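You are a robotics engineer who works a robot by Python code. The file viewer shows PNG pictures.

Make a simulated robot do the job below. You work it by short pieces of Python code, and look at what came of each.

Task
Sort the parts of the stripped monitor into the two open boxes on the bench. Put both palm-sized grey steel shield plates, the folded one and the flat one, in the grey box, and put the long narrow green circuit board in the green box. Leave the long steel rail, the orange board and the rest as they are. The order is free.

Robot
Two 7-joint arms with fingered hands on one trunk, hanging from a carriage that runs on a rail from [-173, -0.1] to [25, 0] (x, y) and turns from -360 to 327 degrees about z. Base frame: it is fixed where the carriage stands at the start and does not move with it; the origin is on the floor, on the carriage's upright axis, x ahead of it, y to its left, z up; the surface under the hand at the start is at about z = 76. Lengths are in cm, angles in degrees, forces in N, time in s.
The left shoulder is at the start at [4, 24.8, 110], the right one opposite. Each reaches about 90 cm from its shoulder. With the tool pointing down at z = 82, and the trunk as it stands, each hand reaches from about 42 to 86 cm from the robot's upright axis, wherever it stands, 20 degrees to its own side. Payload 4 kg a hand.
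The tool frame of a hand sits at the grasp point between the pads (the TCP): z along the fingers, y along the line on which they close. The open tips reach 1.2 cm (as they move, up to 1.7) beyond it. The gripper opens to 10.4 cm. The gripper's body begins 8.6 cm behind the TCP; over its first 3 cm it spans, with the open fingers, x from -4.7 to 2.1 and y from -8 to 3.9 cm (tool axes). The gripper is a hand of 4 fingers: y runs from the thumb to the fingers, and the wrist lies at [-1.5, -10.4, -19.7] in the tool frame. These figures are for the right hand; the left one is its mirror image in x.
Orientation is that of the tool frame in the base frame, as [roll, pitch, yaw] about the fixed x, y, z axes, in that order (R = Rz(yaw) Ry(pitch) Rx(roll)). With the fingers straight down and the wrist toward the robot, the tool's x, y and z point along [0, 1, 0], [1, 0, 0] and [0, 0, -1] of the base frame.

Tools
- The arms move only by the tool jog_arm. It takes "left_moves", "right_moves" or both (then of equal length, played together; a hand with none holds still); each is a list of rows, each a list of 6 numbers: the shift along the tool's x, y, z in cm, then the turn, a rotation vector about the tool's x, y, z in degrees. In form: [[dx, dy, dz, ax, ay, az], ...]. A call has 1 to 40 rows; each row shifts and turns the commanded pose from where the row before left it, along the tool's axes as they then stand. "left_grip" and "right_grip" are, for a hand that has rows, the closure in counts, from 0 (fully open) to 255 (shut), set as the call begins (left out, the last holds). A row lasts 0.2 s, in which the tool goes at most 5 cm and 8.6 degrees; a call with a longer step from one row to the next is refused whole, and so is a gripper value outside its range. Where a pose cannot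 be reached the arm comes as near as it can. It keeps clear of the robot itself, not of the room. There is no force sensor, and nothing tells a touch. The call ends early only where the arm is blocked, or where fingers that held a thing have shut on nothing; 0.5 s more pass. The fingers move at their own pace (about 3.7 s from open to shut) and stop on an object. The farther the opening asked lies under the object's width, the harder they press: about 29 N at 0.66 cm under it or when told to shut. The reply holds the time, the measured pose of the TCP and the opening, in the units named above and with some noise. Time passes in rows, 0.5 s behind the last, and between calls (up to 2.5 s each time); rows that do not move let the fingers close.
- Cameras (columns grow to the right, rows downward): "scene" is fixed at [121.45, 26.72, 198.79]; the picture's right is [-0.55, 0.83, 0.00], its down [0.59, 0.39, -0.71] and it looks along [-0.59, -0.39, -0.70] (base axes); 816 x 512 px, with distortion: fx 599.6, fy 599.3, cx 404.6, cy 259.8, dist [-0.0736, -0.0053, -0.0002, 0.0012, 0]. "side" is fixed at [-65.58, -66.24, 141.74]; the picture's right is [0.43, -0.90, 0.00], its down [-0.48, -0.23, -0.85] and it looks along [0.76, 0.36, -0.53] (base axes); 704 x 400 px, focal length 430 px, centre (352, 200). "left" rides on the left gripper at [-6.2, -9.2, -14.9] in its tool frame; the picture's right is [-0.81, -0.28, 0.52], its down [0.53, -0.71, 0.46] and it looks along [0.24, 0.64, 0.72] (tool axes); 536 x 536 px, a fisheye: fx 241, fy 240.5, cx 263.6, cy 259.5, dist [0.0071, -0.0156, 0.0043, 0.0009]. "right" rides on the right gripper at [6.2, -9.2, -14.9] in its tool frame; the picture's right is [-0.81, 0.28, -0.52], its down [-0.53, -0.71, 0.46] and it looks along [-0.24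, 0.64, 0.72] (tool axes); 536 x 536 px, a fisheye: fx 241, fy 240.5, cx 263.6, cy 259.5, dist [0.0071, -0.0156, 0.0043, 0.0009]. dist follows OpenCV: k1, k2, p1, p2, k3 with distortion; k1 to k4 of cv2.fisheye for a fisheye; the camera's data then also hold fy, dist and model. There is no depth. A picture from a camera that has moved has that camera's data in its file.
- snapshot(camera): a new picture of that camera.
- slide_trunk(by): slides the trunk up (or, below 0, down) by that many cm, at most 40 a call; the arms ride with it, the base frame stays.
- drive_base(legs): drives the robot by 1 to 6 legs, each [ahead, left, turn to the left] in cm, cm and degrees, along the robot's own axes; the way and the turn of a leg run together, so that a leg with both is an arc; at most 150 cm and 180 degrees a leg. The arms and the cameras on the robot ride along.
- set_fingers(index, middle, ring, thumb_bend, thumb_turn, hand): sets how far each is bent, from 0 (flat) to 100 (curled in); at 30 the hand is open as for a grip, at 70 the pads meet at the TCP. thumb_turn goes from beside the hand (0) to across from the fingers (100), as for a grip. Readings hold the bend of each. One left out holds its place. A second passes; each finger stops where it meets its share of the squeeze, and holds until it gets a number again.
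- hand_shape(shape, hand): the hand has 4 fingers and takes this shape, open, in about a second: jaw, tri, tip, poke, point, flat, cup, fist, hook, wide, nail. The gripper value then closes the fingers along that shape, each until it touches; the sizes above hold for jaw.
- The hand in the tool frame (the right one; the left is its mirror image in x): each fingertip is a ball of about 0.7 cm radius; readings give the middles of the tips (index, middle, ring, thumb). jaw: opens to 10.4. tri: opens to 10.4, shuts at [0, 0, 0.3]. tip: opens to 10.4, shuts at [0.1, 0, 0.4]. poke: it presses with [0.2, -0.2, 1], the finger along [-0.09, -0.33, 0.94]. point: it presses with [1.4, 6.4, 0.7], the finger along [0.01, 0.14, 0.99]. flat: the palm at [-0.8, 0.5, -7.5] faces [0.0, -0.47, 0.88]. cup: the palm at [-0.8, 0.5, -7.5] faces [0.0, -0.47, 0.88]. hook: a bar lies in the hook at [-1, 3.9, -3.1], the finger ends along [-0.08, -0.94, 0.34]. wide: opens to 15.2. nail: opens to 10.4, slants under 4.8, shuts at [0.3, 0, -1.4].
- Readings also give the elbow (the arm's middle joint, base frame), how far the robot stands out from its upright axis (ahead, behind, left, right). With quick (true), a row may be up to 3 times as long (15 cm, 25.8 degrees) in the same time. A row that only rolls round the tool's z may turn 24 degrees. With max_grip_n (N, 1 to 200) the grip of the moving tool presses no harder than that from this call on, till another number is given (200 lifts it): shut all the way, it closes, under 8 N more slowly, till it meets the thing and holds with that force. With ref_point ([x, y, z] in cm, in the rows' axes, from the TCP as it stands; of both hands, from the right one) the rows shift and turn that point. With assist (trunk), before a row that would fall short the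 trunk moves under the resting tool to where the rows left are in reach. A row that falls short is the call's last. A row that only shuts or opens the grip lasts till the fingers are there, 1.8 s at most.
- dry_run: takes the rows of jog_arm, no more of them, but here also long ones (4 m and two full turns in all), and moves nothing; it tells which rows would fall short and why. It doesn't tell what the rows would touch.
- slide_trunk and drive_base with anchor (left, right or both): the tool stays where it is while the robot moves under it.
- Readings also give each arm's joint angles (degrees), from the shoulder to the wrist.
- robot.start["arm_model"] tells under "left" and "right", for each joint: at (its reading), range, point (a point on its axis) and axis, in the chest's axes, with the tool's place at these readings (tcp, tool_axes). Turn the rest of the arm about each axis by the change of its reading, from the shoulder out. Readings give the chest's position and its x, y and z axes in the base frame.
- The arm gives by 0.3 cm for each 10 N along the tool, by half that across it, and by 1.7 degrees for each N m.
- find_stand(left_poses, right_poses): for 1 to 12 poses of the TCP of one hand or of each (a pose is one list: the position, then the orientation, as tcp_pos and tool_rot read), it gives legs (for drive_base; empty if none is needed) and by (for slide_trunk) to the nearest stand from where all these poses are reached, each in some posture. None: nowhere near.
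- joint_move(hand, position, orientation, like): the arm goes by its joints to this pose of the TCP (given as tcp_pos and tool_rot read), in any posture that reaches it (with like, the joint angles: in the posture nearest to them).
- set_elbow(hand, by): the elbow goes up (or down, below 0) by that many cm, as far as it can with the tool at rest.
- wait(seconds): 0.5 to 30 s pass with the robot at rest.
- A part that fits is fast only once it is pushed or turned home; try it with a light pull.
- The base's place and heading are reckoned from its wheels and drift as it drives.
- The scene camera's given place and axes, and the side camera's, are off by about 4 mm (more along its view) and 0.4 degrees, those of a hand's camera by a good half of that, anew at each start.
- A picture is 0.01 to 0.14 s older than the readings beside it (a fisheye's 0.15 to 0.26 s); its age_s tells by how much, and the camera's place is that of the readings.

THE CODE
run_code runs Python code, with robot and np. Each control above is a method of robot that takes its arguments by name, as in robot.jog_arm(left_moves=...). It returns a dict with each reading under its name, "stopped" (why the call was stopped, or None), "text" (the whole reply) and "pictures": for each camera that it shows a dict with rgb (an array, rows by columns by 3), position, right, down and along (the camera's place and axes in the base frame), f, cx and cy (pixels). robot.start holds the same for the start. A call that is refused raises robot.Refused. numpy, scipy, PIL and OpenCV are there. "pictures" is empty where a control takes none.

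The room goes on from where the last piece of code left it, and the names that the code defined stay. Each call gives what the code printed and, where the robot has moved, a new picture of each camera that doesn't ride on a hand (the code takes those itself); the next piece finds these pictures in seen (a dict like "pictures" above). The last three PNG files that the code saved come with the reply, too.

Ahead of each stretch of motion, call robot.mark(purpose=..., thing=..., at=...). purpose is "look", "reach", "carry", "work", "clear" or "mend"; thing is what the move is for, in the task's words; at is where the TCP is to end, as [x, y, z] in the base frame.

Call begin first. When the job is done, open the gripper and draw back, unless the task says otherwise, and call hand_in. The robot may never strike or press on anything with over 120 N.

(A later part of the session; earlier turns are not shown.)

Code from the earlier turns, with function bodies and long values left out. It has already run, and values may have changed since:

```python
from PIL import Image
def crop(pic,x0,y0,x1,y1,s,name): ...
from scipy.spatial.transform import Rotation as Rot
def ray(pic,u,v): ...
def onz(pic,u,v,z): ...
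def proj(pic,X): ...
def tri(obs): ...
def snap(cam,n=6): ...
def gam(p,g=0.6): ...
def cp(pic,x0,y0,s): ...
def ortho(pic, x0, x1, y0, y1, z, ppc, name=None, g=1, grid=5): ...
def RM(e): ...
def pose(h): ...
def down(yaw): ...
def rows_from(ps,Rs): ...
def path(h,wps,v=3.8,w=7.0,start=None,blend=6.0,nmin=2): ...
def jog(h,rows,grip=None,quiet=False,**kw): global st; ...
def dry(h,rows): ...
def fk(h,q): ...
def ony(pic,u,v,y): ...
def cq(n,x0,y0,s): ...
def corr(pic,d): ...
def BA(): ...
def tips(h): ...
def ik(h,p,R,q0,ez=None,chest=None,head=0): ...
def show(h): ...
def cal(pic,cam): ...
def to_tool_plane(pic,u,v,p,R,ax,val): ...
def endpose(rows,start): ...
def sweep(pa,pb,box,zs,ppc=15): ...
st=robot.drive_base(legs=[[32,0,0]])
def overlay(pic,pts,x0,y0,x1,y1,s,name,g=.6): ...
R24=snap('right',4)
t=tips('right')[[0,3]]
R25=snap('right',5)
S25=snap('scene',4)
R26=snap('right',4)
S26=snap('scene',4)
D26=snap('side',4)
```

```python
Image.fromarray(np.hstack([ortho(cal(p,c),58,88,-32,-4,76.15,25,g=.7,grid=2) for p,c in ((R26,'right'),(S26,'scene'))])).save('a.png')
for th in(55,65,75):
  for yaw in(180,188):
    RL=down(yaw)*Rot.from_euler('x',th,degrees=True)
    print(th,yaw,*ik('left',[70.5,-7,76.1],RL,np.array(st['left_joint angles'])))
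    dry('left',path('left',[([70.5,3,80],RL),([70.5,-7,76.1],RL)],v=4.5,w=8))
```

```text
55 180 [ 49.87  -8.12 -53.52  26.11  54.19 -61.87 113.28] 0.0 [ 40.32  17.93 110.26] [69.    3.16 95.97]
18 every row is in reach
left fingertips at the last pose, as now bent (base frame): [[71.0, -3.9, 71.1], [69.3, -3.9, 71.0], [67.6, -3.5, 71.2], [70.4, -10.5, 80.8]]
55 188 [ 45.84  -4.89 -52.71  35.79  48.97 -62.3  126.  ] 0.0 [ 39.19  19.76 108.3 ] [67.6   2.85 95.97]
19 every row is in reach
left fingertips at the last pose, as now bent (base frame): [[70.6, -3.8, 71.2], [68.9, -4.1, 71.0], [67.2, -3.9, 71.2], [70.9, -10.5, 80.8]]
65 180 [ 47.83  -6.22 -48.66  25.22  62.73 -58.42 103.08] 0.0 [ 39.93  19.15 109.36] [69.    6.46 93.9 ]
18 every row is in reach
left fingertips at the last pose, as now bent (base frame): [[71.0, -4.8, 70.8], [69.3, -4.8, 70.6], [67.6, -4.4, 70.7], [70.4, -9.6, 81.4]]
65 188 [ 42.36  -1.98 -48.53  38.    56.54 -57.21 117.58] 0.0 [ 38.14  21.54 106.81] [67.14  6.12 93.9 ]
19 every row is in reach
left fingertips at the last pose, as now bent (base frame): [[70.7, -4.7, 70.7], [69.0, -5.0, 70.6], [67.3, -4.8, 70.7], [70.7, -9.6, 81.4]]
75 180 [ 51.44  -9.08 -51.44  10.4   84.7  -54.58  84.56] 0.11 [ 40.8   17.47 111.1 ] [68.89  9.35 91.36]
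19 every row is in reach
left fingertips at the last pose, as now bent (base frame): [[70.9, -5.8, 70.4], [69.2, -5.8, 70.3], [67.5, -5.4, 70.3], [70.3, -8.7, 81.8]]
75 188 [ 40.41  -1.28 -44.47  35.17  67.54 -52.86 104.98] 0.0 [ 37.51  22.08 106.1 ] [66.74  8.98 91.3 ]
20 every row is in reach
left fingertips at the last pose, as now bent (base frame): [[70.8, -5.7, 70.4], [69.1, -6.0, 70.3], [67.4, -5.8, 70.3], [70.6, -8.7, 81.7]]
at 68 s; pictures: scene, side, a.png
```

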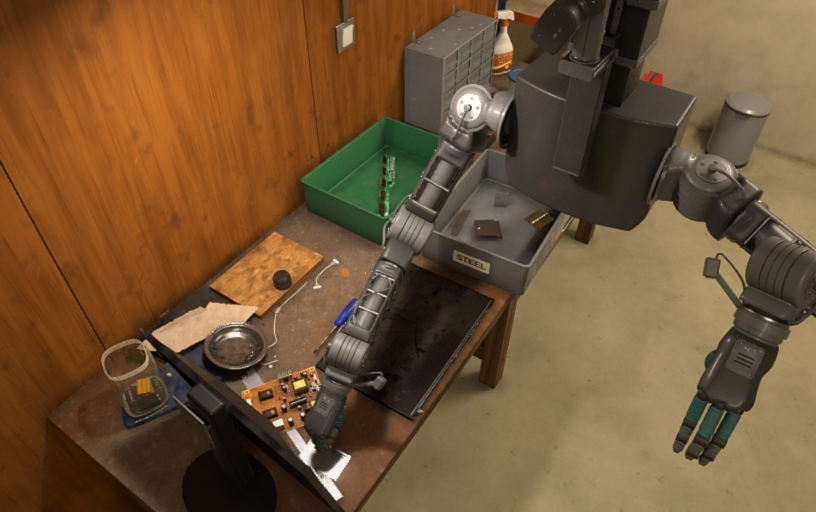

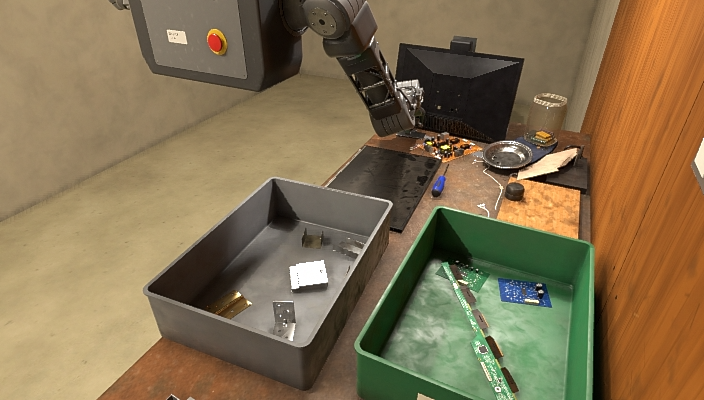

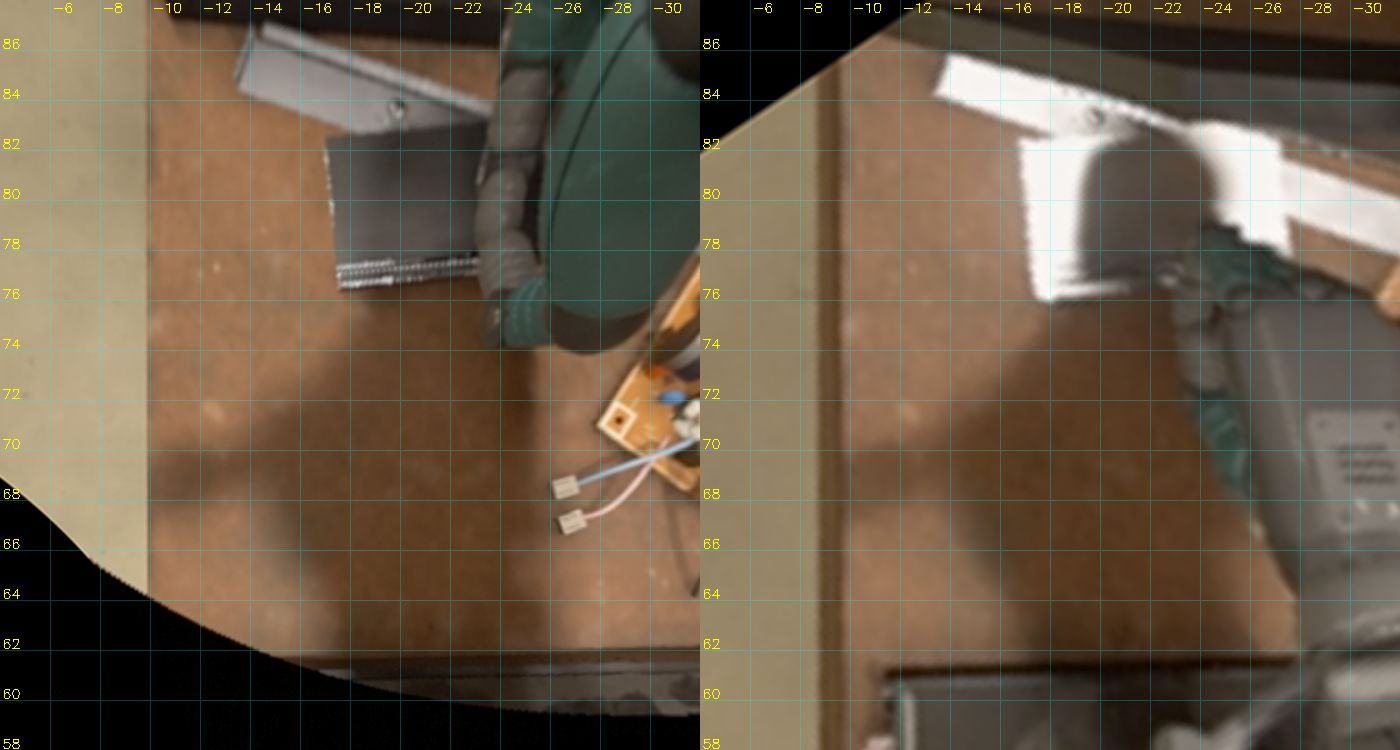

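```python
robot.mark(purpose='mend',thing='flat steel shield plate',at=[76.4,-23.5,77.2])
jog('right',path('right',[([76.4,-23.5,78.6],down(90))],v=1.5))
st=robot.set_fingers(index=58,middle=58,hand='right');show('right');print(tips('right'))
R27=snap('right',3)
t=tips('right')[[0,1]];t2=t.copy();t2[:,2]=76.25
overlay(R27,np.vstack([t,t2]),170,200,340,370,6,'a.png')
print(robot.dry_run(right_moves=[[0]*6])['text'])
```

```text
t 69.3 stopped: None base [10.65, 0.26, -1.1] chest [10.83, 0.13, 129.34]
  right tcp_pos [76.44, -23.35, 78.61]
  right tool_rot [179.7, -0.3, 89.8]
  right gripper_width 0.0
  right shape nail
  right bend [77.0, 97.0, 99.0, 50.0, 100.0]
  right fingertips [[0.48, 0.19, -1.32], [-0.74, -0.24, -5.36], [-2.52, -0.58, -6.1], [0.31, -0.99, -1.51]]
  right joint angles [28.1, 14.2, -23.7, 65.4, 12.6, -51.6, 17.5]
  right elbow [31.66, -31.96, 102.55]
  ! right joints allow a turn about the tool's z of [80.0, -60.0]
t 70.6 stopped: None base [10.65, 0.26, -1.1] chest [10.83, 0.12, 129.34]
  right tcp_pos [76.46, -23.37, 78.63]
  right tool_rot [179.7, -0.3, 89.8]
  right gripper_width 0.39
  right shape fingers
  right bend [74.0, 91.0, 99.0, 100.0, 100.0]
  right fingertips [[0.38, 0.84, -0.95], [-0.95, -0.32, -4.52], [-2.52, -0.58, -6.1], [0.29, -0.98, -1.58]]
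  right joint angles [28.1, 14.2, -23.7, 65.4, 12.7, -51.6, 17.4]
  right elbow [31.35, -32.2, 102.61]
[[ 77.3  -23.    79.59]
 [ 76.11 -24.34  83.14]
 [ 75.84 -25.92  84.71]
 [ 75.47 -23.08  80.21]]
every row is in reach
right fingertips at the last pose, as now bent (base frame): [[77.3, -23.1, 79.6], [76.2, -24.4, 83.2], [75.9, -26.0, 84.8], [75.5, -23.2, 80.3]]
at 71 s; pictures: scene, side, a.png
```

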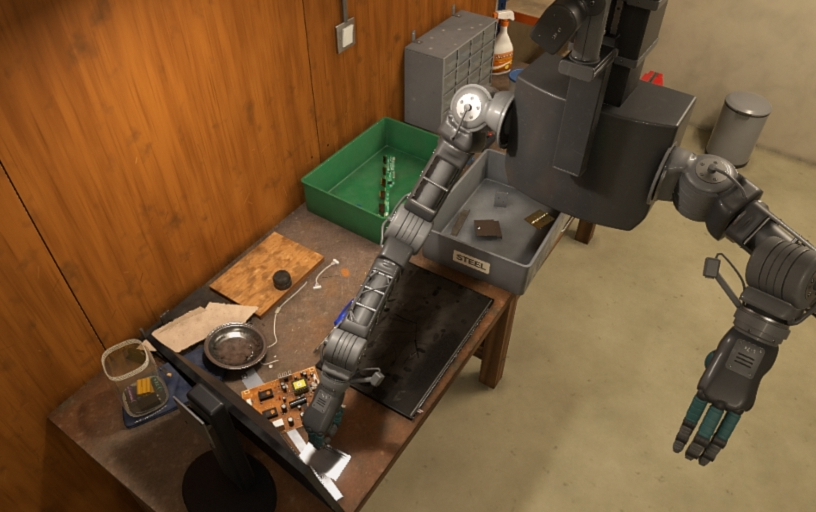

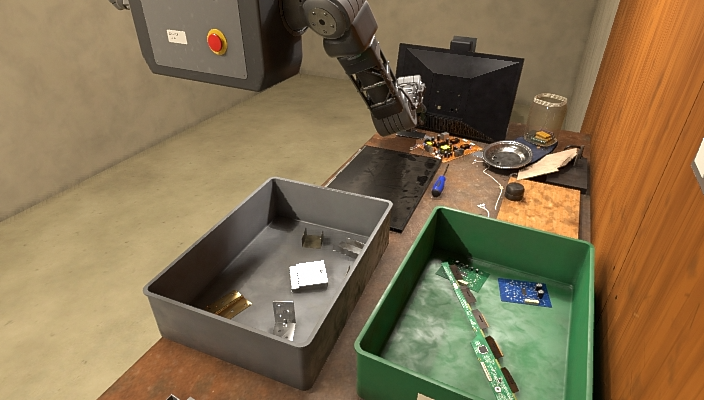

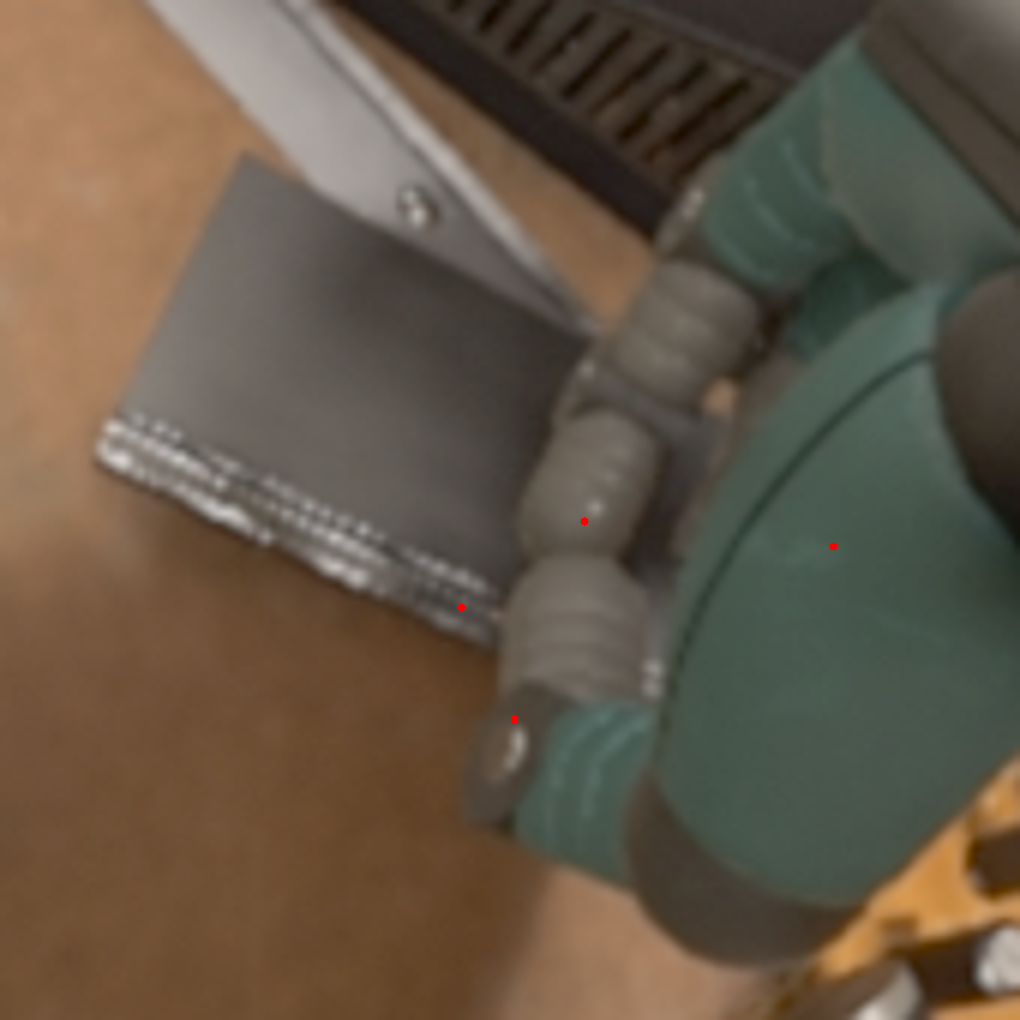

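```python
print(st['text'])
```

```text
clock: 70.6
left_tcp_pos: [65.37, 36.33, 128.23]
left_tool_rot: [180.0, 0.0, 88.8]
left_gripper_width: 10.34
left_shape: jaw
left_bend: [30.0, 30.0, 30.0, 30.0, 97.0]
left_fingertips: [[-0.6, 5.85, 0.25], [1.13, 5.9, 0.41], [2.77, 6.02, -0.02], [0.04, -5.91, 0.25]]
left_joint angles: [73.3, 66.8, -39.5, 105.9, 71.9, -94.2, 29.7]
left_elbow: [30.65, 53.74, 127.52]
right_tcp_pos: [76.46, -23.37, 78.63]
right_tool_rot: [179.7, -0.3, 89.8]
right_gripper_width: 0.39
right_shape: fingers
right_bend: [74.0, 91.0, 99.0, 100.0, 100.0]
right_fingertips: [[0.38, 0.84, -0.95], [-0.95, -0.32, -4.52], [-2.52, -0.58, -6.1], [0.29, -0.98, -1.58]]
right_joint angles: [28.1, 14.2, -23.7, 65.4, 12.7, -51.6, 17.4]
right_elbow: [31.35, -32.2, 102.61]
trunk travel left (down, up): [-57.6, 18.7]
robot x, y, heading: [10.65, 0.26, -1.1]
stands out: [71.0, 9.4, 61.7, 38.8]
chest position: [10.83, 0.12, 129.34]
chest axes: [[0.9998, -0.0218, 0.0], [0.0218, 0.9998, 0.0], [0.0, 0.0, 1.0]]
at 71 s; pictures: none, as the robot has not moved
```

```python
robot.mark(purpose='mend',thing='flat steel shield plate',at=[73.3,-23.7,78.3])
st=robot.hand_shape(shape='tri',hand='right');show('right');print(tips('right'))
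ft=np.array(st['right_fingertips']);mid=ft[:2].mean(0)
RD=down(90)*Rot.from_euler('x',12,degrees=True)
if mid[1]>5.5 and abs(ft[0,2]-ft[1,2])<0.2:
    tgt=np.array([78.9,-23.7,76.68])-RD.apply(mid);print(tgt)
    rows=path('right',[(tgt+[0,0,1.4],RD),(tgt,RD)],v=1.4,w=5,blend=.6)
    o=dry('right',rows)
    if 'every row' in o['text']: jog('right',rows);print(tips('right'))
R28=snap('right',3)
overlay(R28,tips('right')[[0,1]],170,180,340,350,6,'a.png')
```

```text
t 71.5 stopped: None base [10.65, 0.26, -1.1] chest [10.83, 0.12, 129.34]
  right tcp_pos [76.46, -23.36, 78.63]
  right tool_rot [179.7, -0.3, 89.8]
  right gripper_width 9.58
  right shape tri
  right bend [34.0, 34.0, 95.0, 34.0, 97.0]
  right fingertips [[0.92, 5.25, 0.6], [-0.9, 5.33, 0.44], [-2.47, -0.67, -5.51], [0.1, -5.61, 0.29]]
  right joint angles [28.1, 14.2, -23.7, 65.4, 12.7, -51.6, 17.4]
  right elbow [31.35, -32.2, 102.61]
[[ 81.72 -22.46  78.06]
 [ 81.79 -24.28  78.21]
 [ 75.75 -25.86  84.12]
 [ 70.85 -23.24  78.31]]
at 72 s; pictures: scene, side, a.png
```

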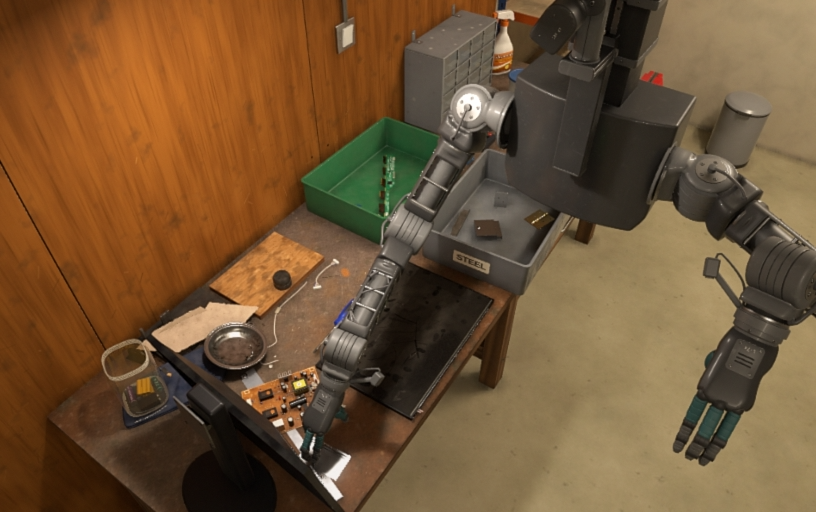

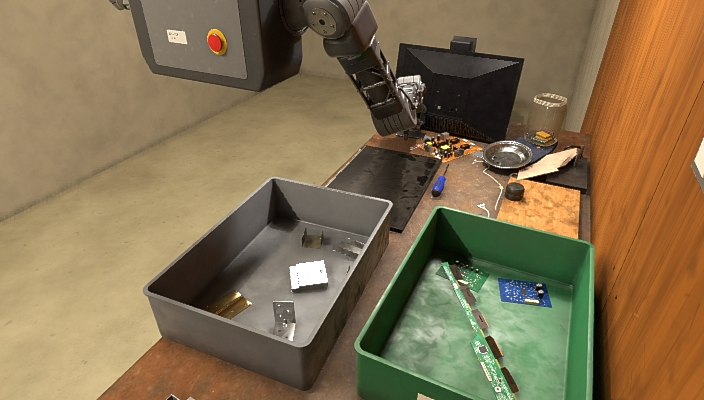

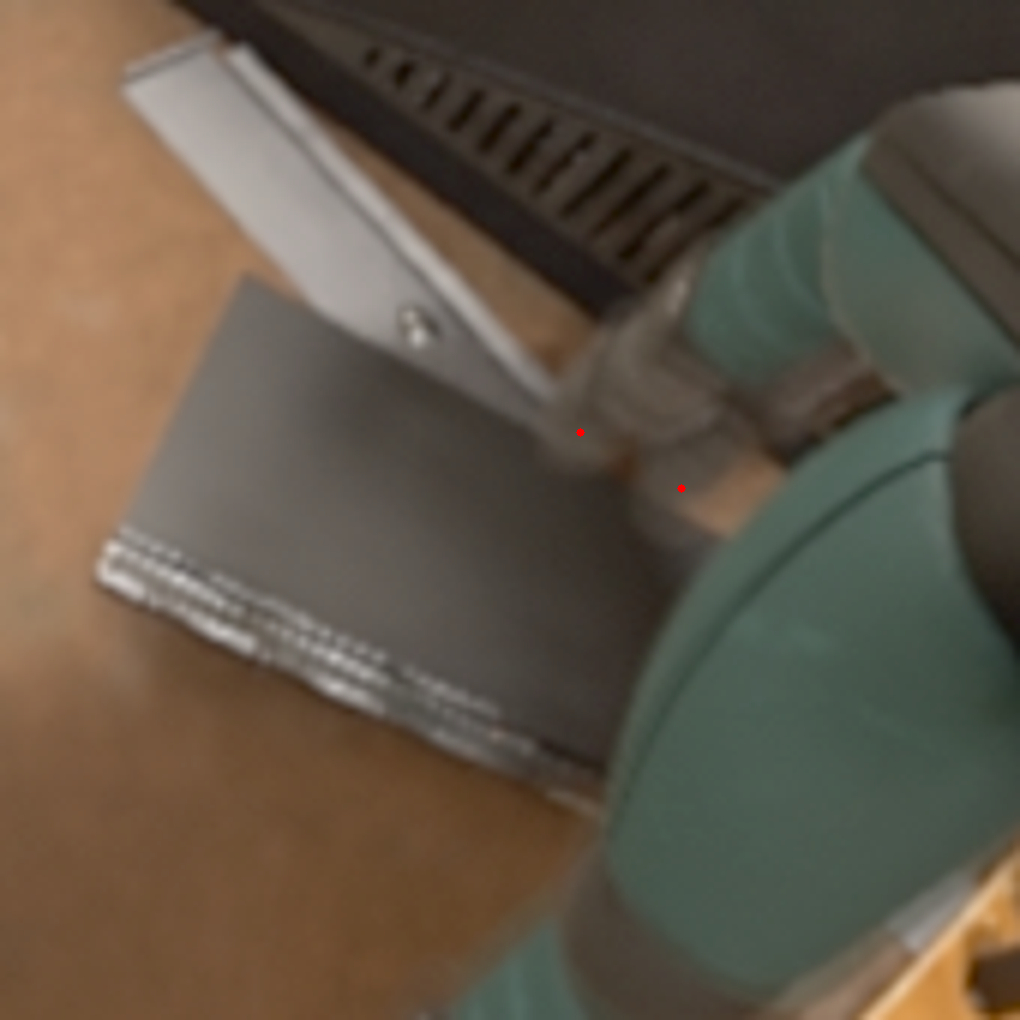

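```python
print(robot.dry_run(right_moves=[[0]*6])['text'])
mid=np.array([0,5.85,0.37])
tgt=np.array([78.9,-23.7,76.68])-RD.apply(mid);print(tgt)
robot.mark(purpose='reach',thing='flat steel shield plate',at=[float(a) for a in tgt])
rows=path('right',[(tgt+[0,0,1.3],RD),(tgt,RD)],v=1.4,w=5,blend=.6)
o=dry('right',rows)
if 'every row' in o['text']: jog('right',rows,max_grip_n=200);print(tips('right'))
R28=snap('right',3)
overlay(R28,tips('right')[[0,1]],170,180,340,350,6,'a.png')
```

```text
every row is in reach
right fingertips at the last pose, as now bent (base frame): [[82.4, -22.6, 78.4], [82.4, -24.4, 78.3], [75.8, -26.0, 84.2], [70.6, -23.5, 78.6]]
[ 73.25 -23.7   78.26]
6 every row is in reach
right fingertips at the last pose, as now bent (base frame): [[79.0, -22.9, 76.7], [78.9, -24.7, 76.7], [73.7, -26.3, 83.8], [67.5, -23.8, 79.5]]
t 73.5 stopped: None base [10.65, 0.26, -1.1] chest [10.85, 0.12, 129.35]
  right tcp_pos [73.28, -23.89, 78.43]
  right tool_rot [-168.1, 0.2, 90.1]
  right gripper_width 9.8
  right shape tri
  right bend [30.0, 31.0, 95.0, 34.0, 97.0]
  right fingertips [[0.94, 5.9, 0.34], [-0.86, 5.78, 0.37], [-2.47, -0.67, -5.51], [0.04, -5.93, 0.13]]
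  right joint angles [30.5, 14.3, -23.9, 64.5, 17.3, -64.6, 14.5]
  right elbow [32.6, -32.1, 103.27]
  ! right joints allow a turn about the tool's z of [70.0, -60.0]
[[ 78.98 -22.95  76.88]
 [ 78.86 -24.75  76.88]
 [ 73.76 -26.34  83.97]
 [ 67.45 -23.86  79.53]]
at 74 s; pictures: scene, side, a.png
```

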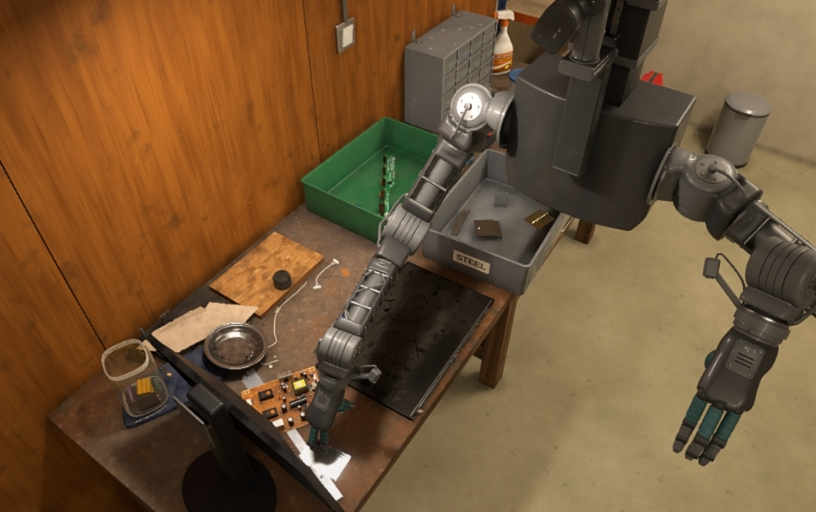

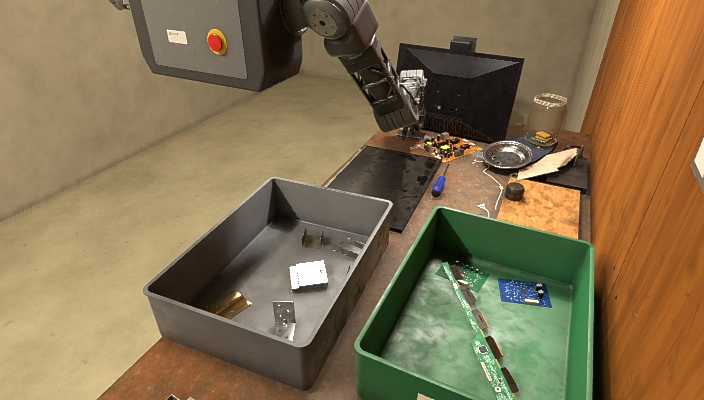

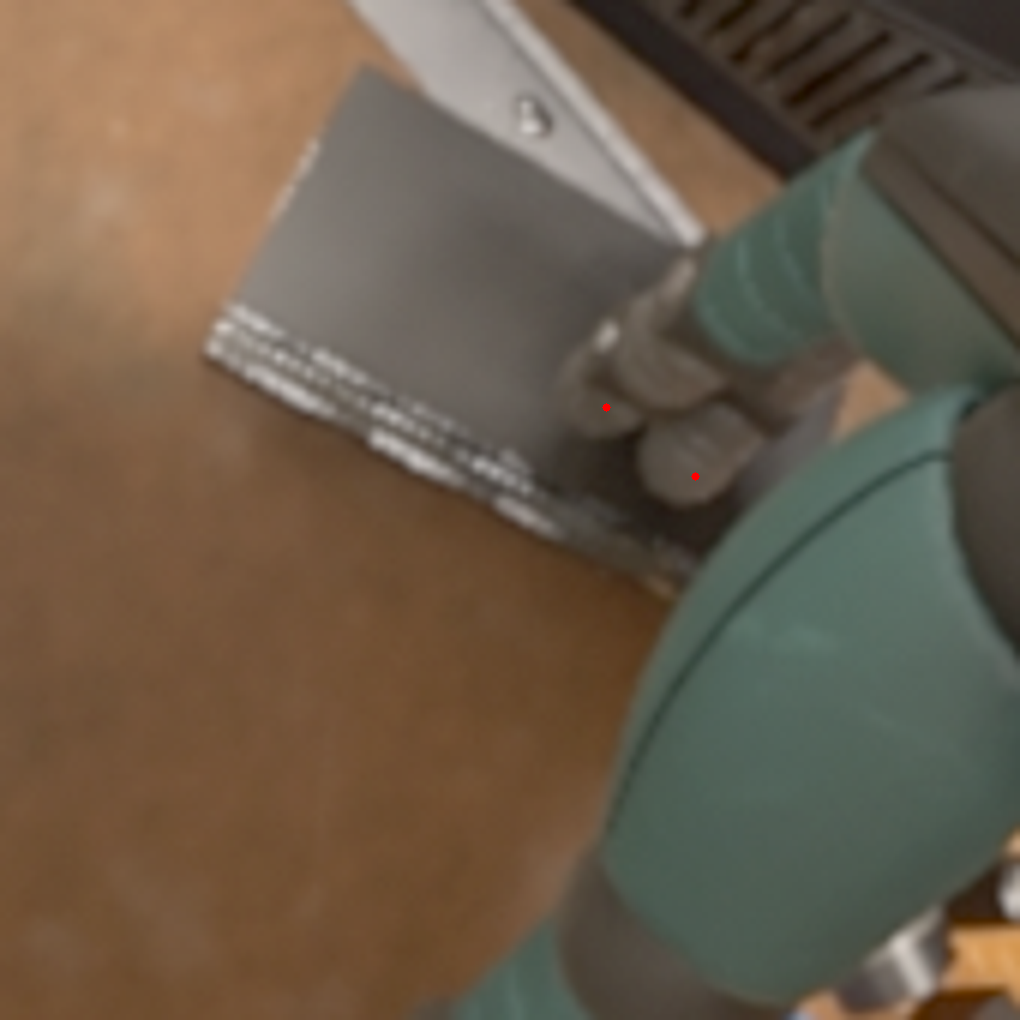

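```python
robot.mark(purpose='work',thing='flat steel shield plate',at=[63.3,-12.1,78.3])
p,R=pose('right')
def shift_rows(R,d,fr): return [list(map(float,R.inv().apply(np.array(d)*f)))+[0,0,0] for f in np.array(fr)/sum(fr)]
jog('right',shift_rows(RD,[-5.5,6,-0.06],[1,2,2.5,2.5,2,1]));print(tips('right'))
R29=snap('right',3);S29=snap('scene',3)
Image.fromarray(np.hstack([ortho(cal(p,c),58,88,-32,-2,76.15,24,g=.7,grid=2) for p,c in ((R29,'right'),(S29,'scene'))])).save('a.png')
```

```text
t 75.9 stopped: None base [10.65, 0.26, -1.1] chest [10.87, 0.1, 129.34]
  right tcp_pos [68.17, -17.84, 78.35]
  right tool_rot [-168.5, 0.3, 90.0]
  right gripper_width 9.84
  right shape tri
  right bend [30.0, 30.0, 95.0, 34.0, 97.0]
  right fingertips [[0.79, 5.91, 0.27], [-0.82, 6.03, 0.41], [-2.47, -0.67, -5.51], [0.04, -5.93, 0.13]]
  right joint angles [21.7, 13.0, -26.7, 78.8, 10.7, -69.7, 22.9]
  right elbow [28.5, -31.05, 100.85]
  ! right joints allow a turn about the tool's z of [90.0, -90.0]
[[ 73.91 -17.06  76.9 ]
 [ 74.   -18.67  76.75]
 [ 68.61 -20.28  83.9 ]
 [ 62.33 -17.79  79.4 ]]
at 76 s; pictures: scene, side, a.png
```

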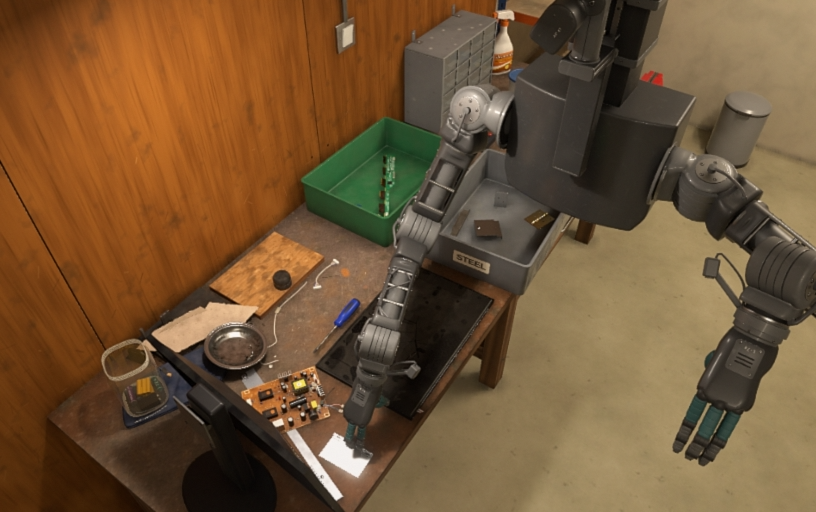

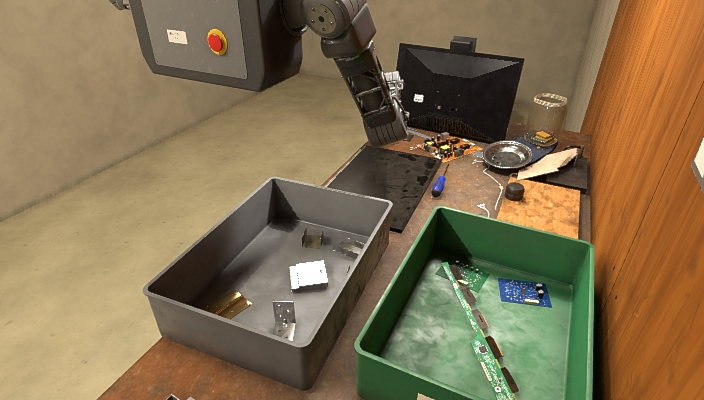

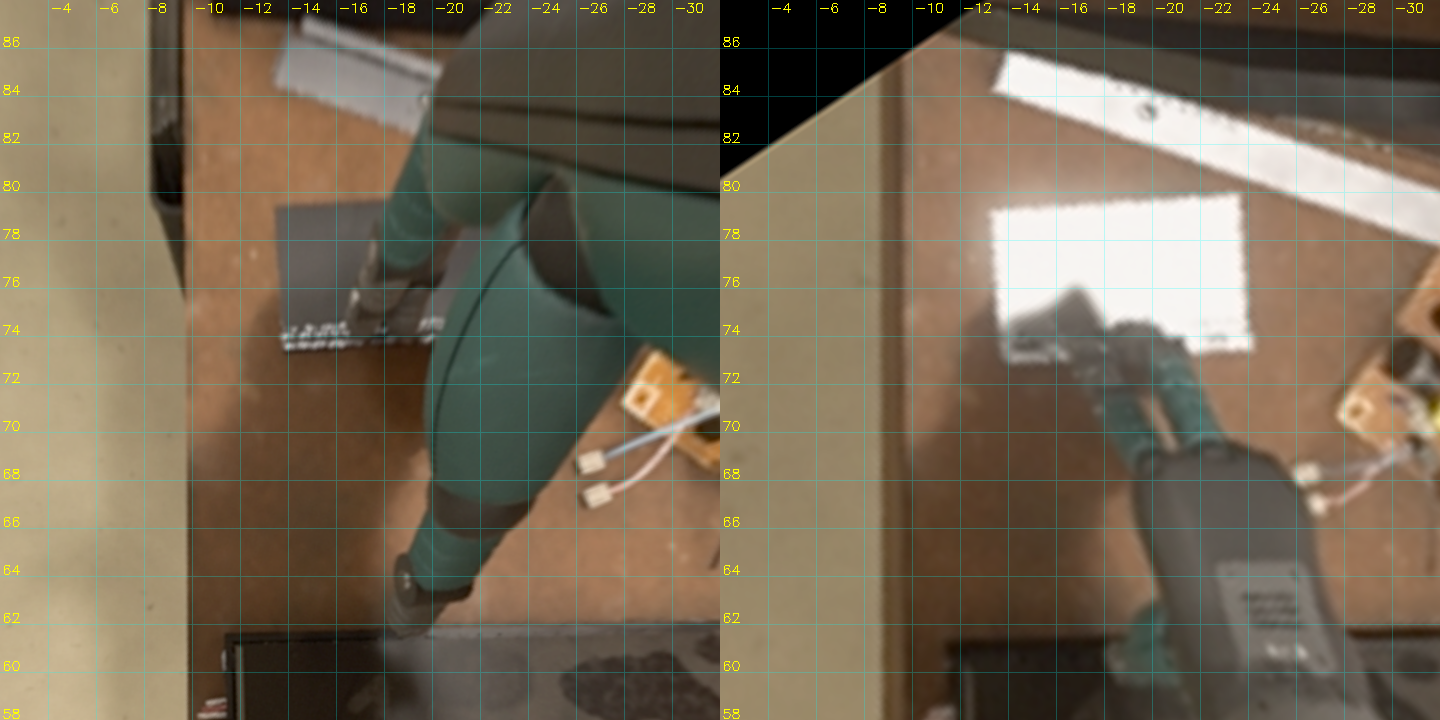

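```python
R29=snap('right',6)
t=tips('right')[[0,1]];t2=t.copy();t2[:,2]-=0.7
overlay(R29,np.vstack([t,t2]),220,180,320,280,10,'a.png',g=.5)
overlay(R28,[[78.98,-22.95,76.88],[78.86,-24.75,76.88]],220,180,320,280,10,'b.png',g=.5)
print(robot.dry_run(right_moves=[[0]*6])['text'])
```

```text
every row is in reach
right fingertips at the last pose, as now bent (base frame): [[73.4, -17.0, 76.7], [73.5, -18.6, 76.6], [68.2, -20.3, 83.8], [61.9, -17.8, 79.3]]
at 76 s; pictures: scene, side, a.png, b.png
```

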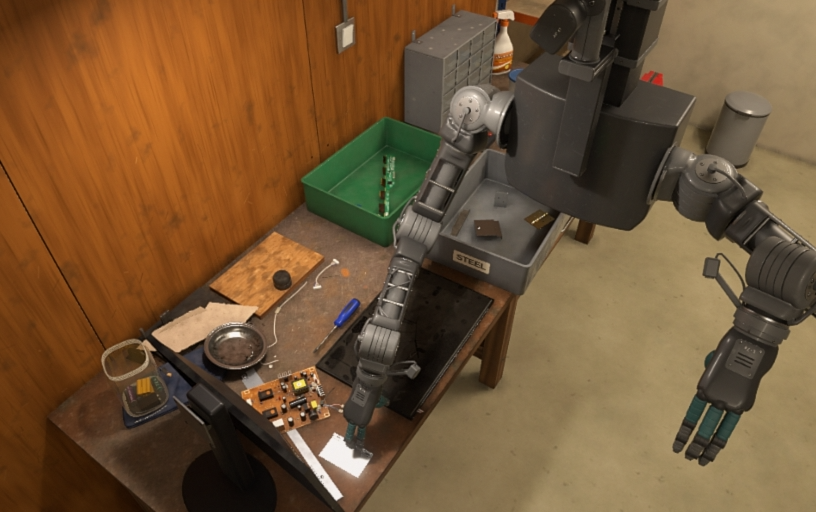

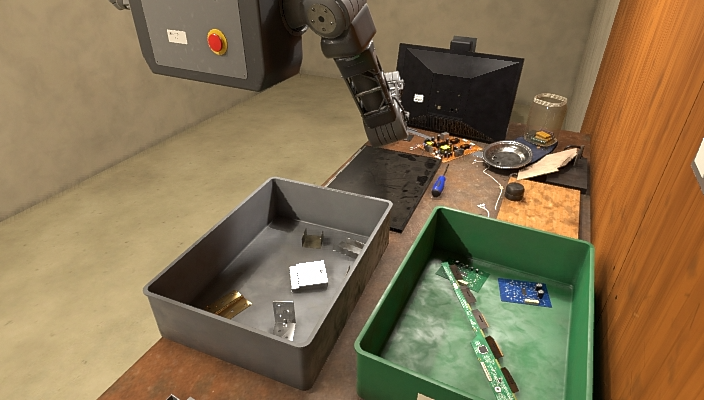

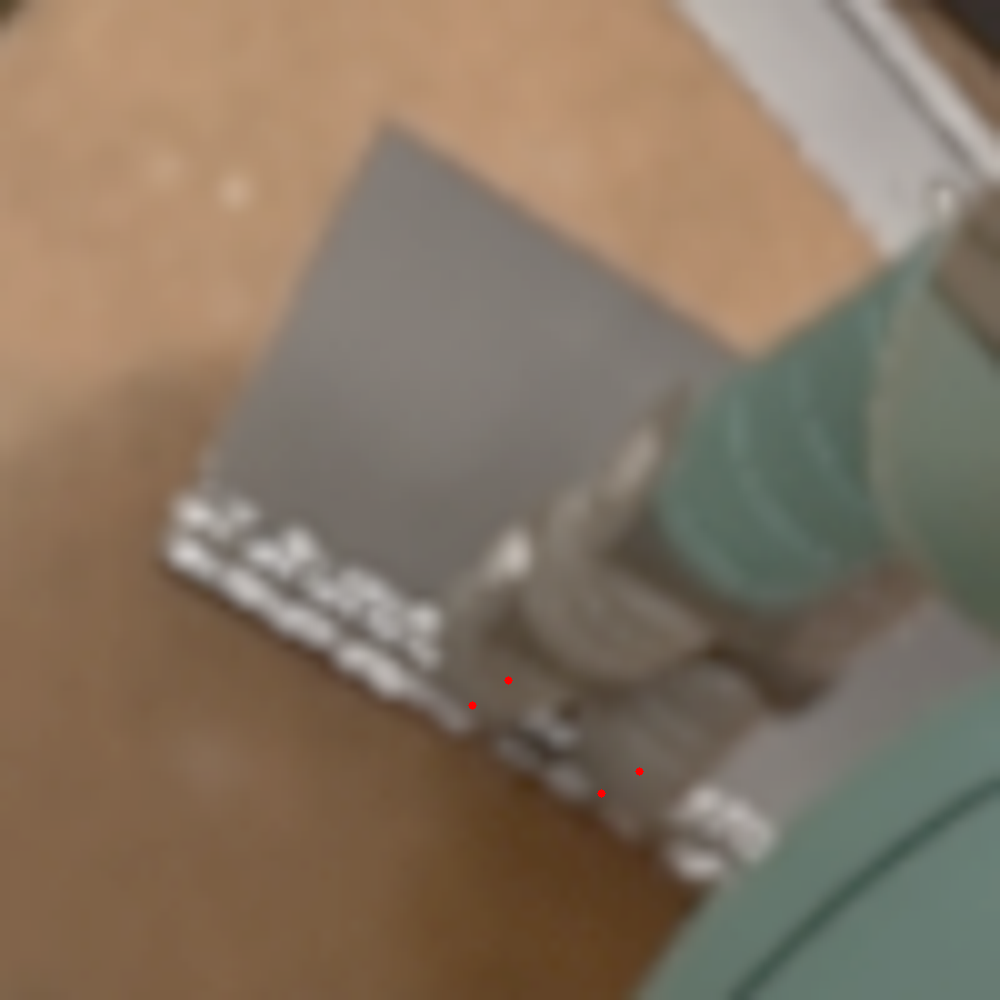

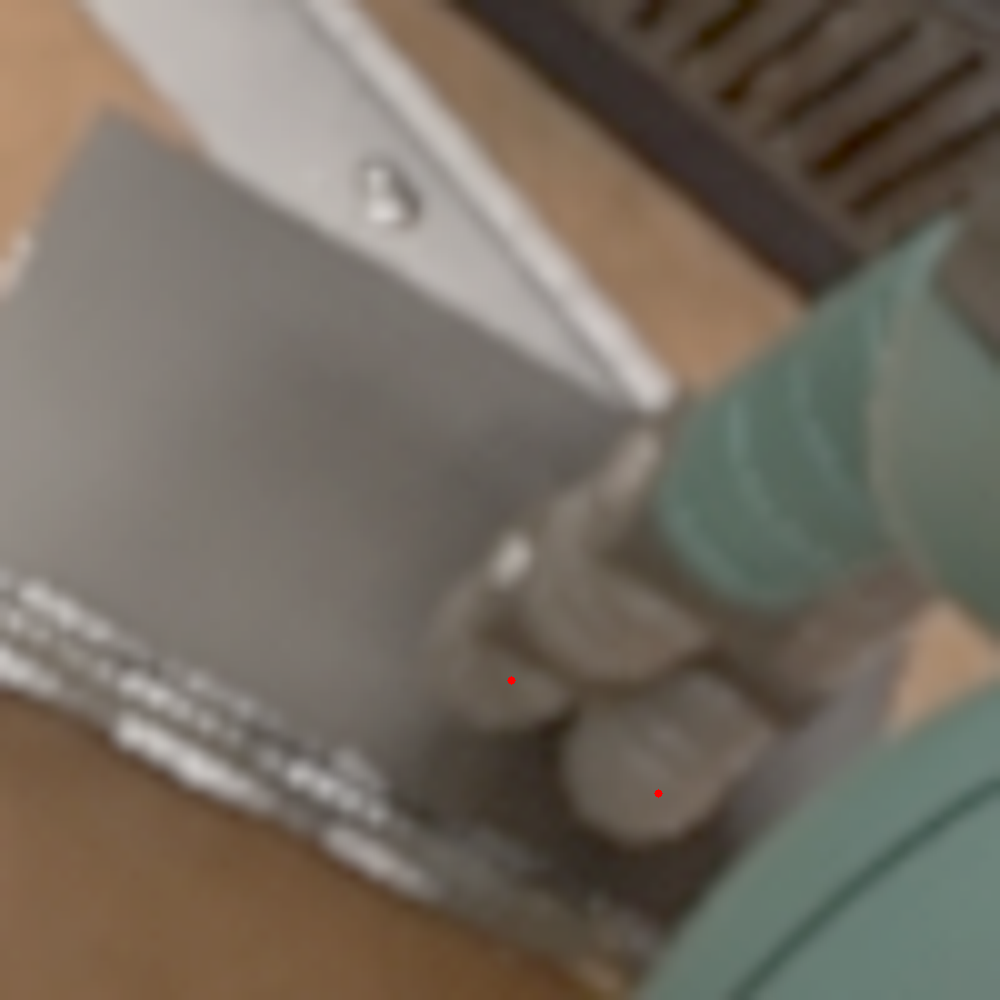

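```python
rows=shift_rows(RD,[0.4,0,-0.25],[1])+shift_rows(RD,[-0.6,3,0],[1,2,2,1])
jog('right',rows);print(tips('right'))
R30=snap('right',3);S30=snap('scene',3)
Image.fromarray(np.hstack([ortho(cal(p,c),58,88,-32,-2,76.15,24,g=.7,grid=2) for p,c in ((R30,'right'),(S30,'scene'))])).save('a.png')
```

```text
t 77.3 stopped: None base [10.65, 0.26, -1.1] chest [10.87, 0.09, 129.39]
  right tcp_pos [67.83, -14.85, 78.37]
  right tool_rot [-168.7, 0.4, 89.9]
  right gripper_width 9.81
  right shape tri
  right bend [30.0, 30.0, 95.0, 34.0, 97.0]
  right fingertips [[0.79, 5.91, 0.27], [-0.94, 6.04, 0.31], [-2.47, -0.67, -5.51], [0.04, -5.93, 0.13]]
  right joint angles [23.8, 13.0, -32.6, 78.0, 10.7, -69.6, 28.7]
  right elbow [29.39, -30.88, 101.05]
  ! right joints allow a turn about the tool's z of [90.0, -90.0]
[[ 73.57 -14.08  76.94]
 [ 73.69 -15.81  76.89]
 [ 68.25 -17.28  83.92]
 [ 61.99 -14.79  79.4 ]]
at 77 s; pictures: scene, side, a.png
```

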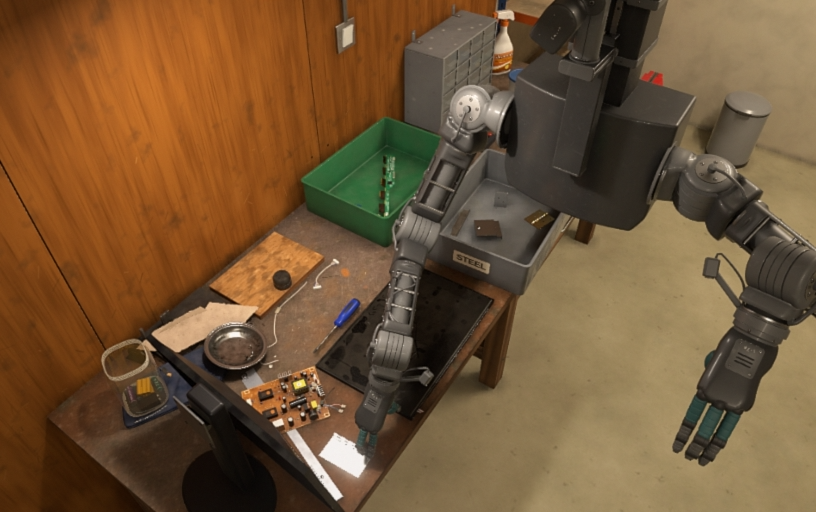

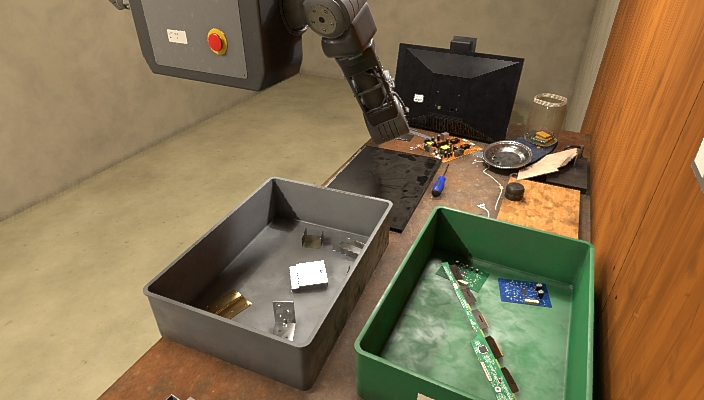

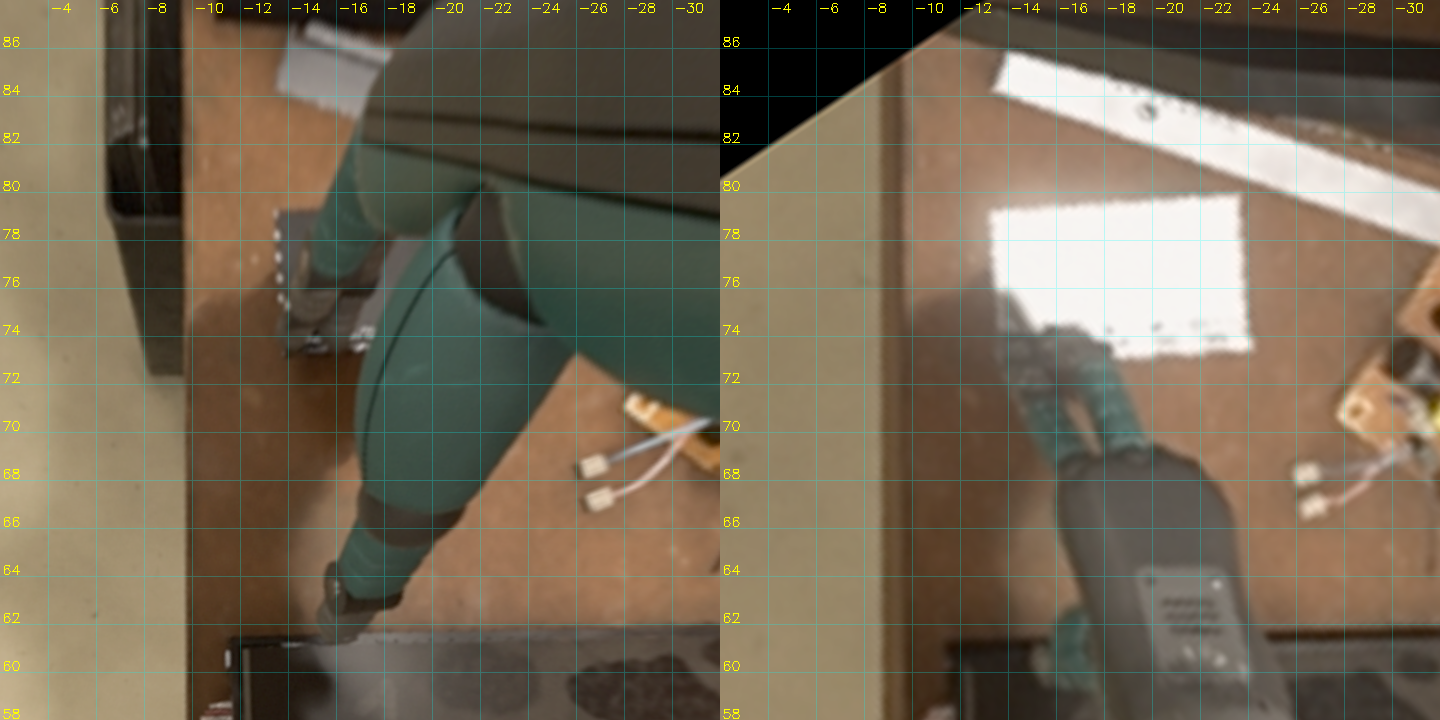

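```python
robot.mark(purpose='mend',thing='flat steel shield plate',at=[66.8,-20,80])
p,R=pose('right')
RD2=down(90)*Rot.from_euler('x',8,degrees=True)
jog('right',path('right',[(p+[0,0,1.6],None),([67.0,-20,80.4],RD2)],v=2,blend=1))
st=robot.hand_shape(shape='flat',hand='right');show('right');print(tips('right'))
```

```text
t 79.0 stopped: None base [10.65, 0.26, -1.0] chest [10.84, 0.13, 129.39]
  right tcp_pos [66.73, -20.02, 80.07]
  right tool_rot [-171.0, -0.3, 90.1]
  right gripper_width 9.85
  right shape tri
  right bend [30.0, 30.0, 95.0, 34.0, 97.0]
  right fingertips [[0.79, 5.91, 0.27], [-0.83, 5.9, 0.35], [-2.47, -0.67, -5.51], [0.04, -5.93, 0.13]]
  right joint angles [19.1, 20.1, -28.5, 86.9, 14.8, -69.4, 25.9]
  right elbow [26.5, -34.9, 101.03]
  ! right joints allow a turn about the tool's z of [110.0, -110.0]
t 79.9 stopped: None base [10.65, 0.26, -1.1] chest [10.83, 0.12, 129.39]
  right tcp_pos [66.74, -20.01, 80.08]
  right tool_rot [-171.0, -0.3, 90.1]
  right gripper_width 0.0
  right shape flat
  right bend [3.0, 3.0, 7.0, 33.0, 18.0]
  right fingertips [[1.06, 9.09, -1.83], [-1.06, 10.17, -1.6], [-3.24, 9.01, -1.6], [4.75, 5.06, -4.38]]
  right joint angles [19.2, 20.0, -28.5, 86.9, 14.7, -69.4, 25.9]
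  right elbow [26.5, -34.9, 101.03]
[[ 76.   -18.94  80.47]
 [ 77.04 -21.05  80.06]
 [ 75.9  -23.23  80.23]
 [ 72.41 -15.27  83.64]]
at 80 s; pictures: scene, side
```

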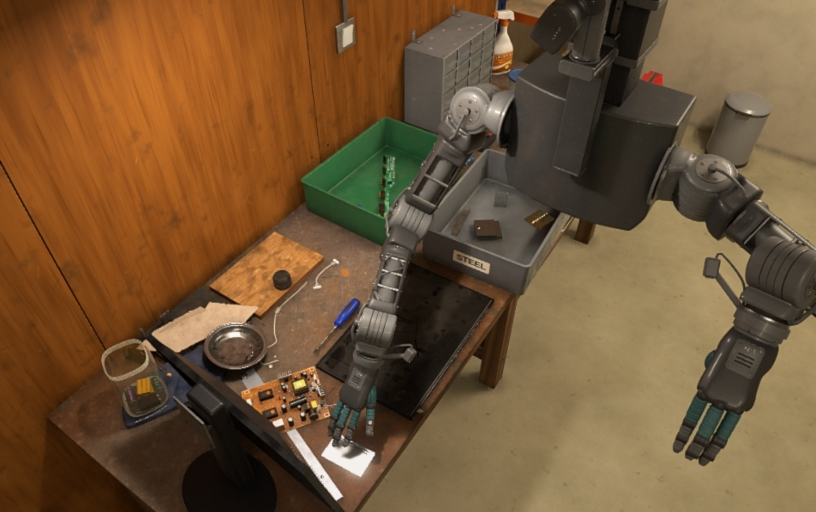

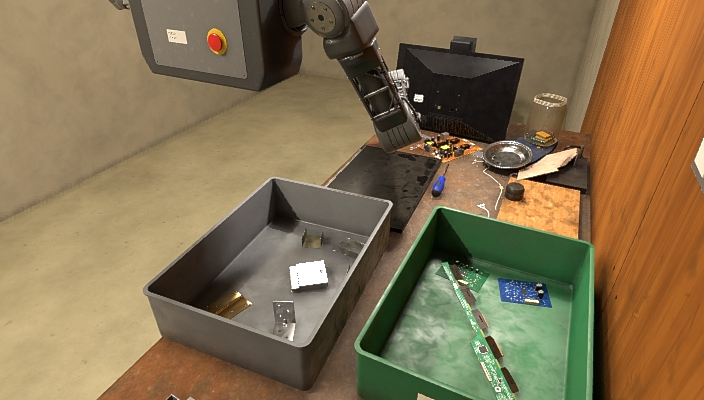

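```python
K='right fingertips at the last pose, as now bent (base frame)'
T=np.array(robot.dry_run(right_moves=[[0]*6])[K]);print(T)
n=np.cross(T[1]-T[0],T[2]-T[0]);n/=np.linalg.norm(n)*np.sign(n[2]);print(n)
R31=snap('right',3);overlay(R31,T[:3],200,130,380,310,5.5,'a.png')
```

```text
[[ 76.  -18.9  80.4]
 [ 77.2 -21.1  80. ]
 [ 75.9 -23.2  80.2]
 [ 72.5 -15.2  83.6]]
[ 0.23 -0.05  0.97]
at 80 s; pictures: scene, side, a.png
```

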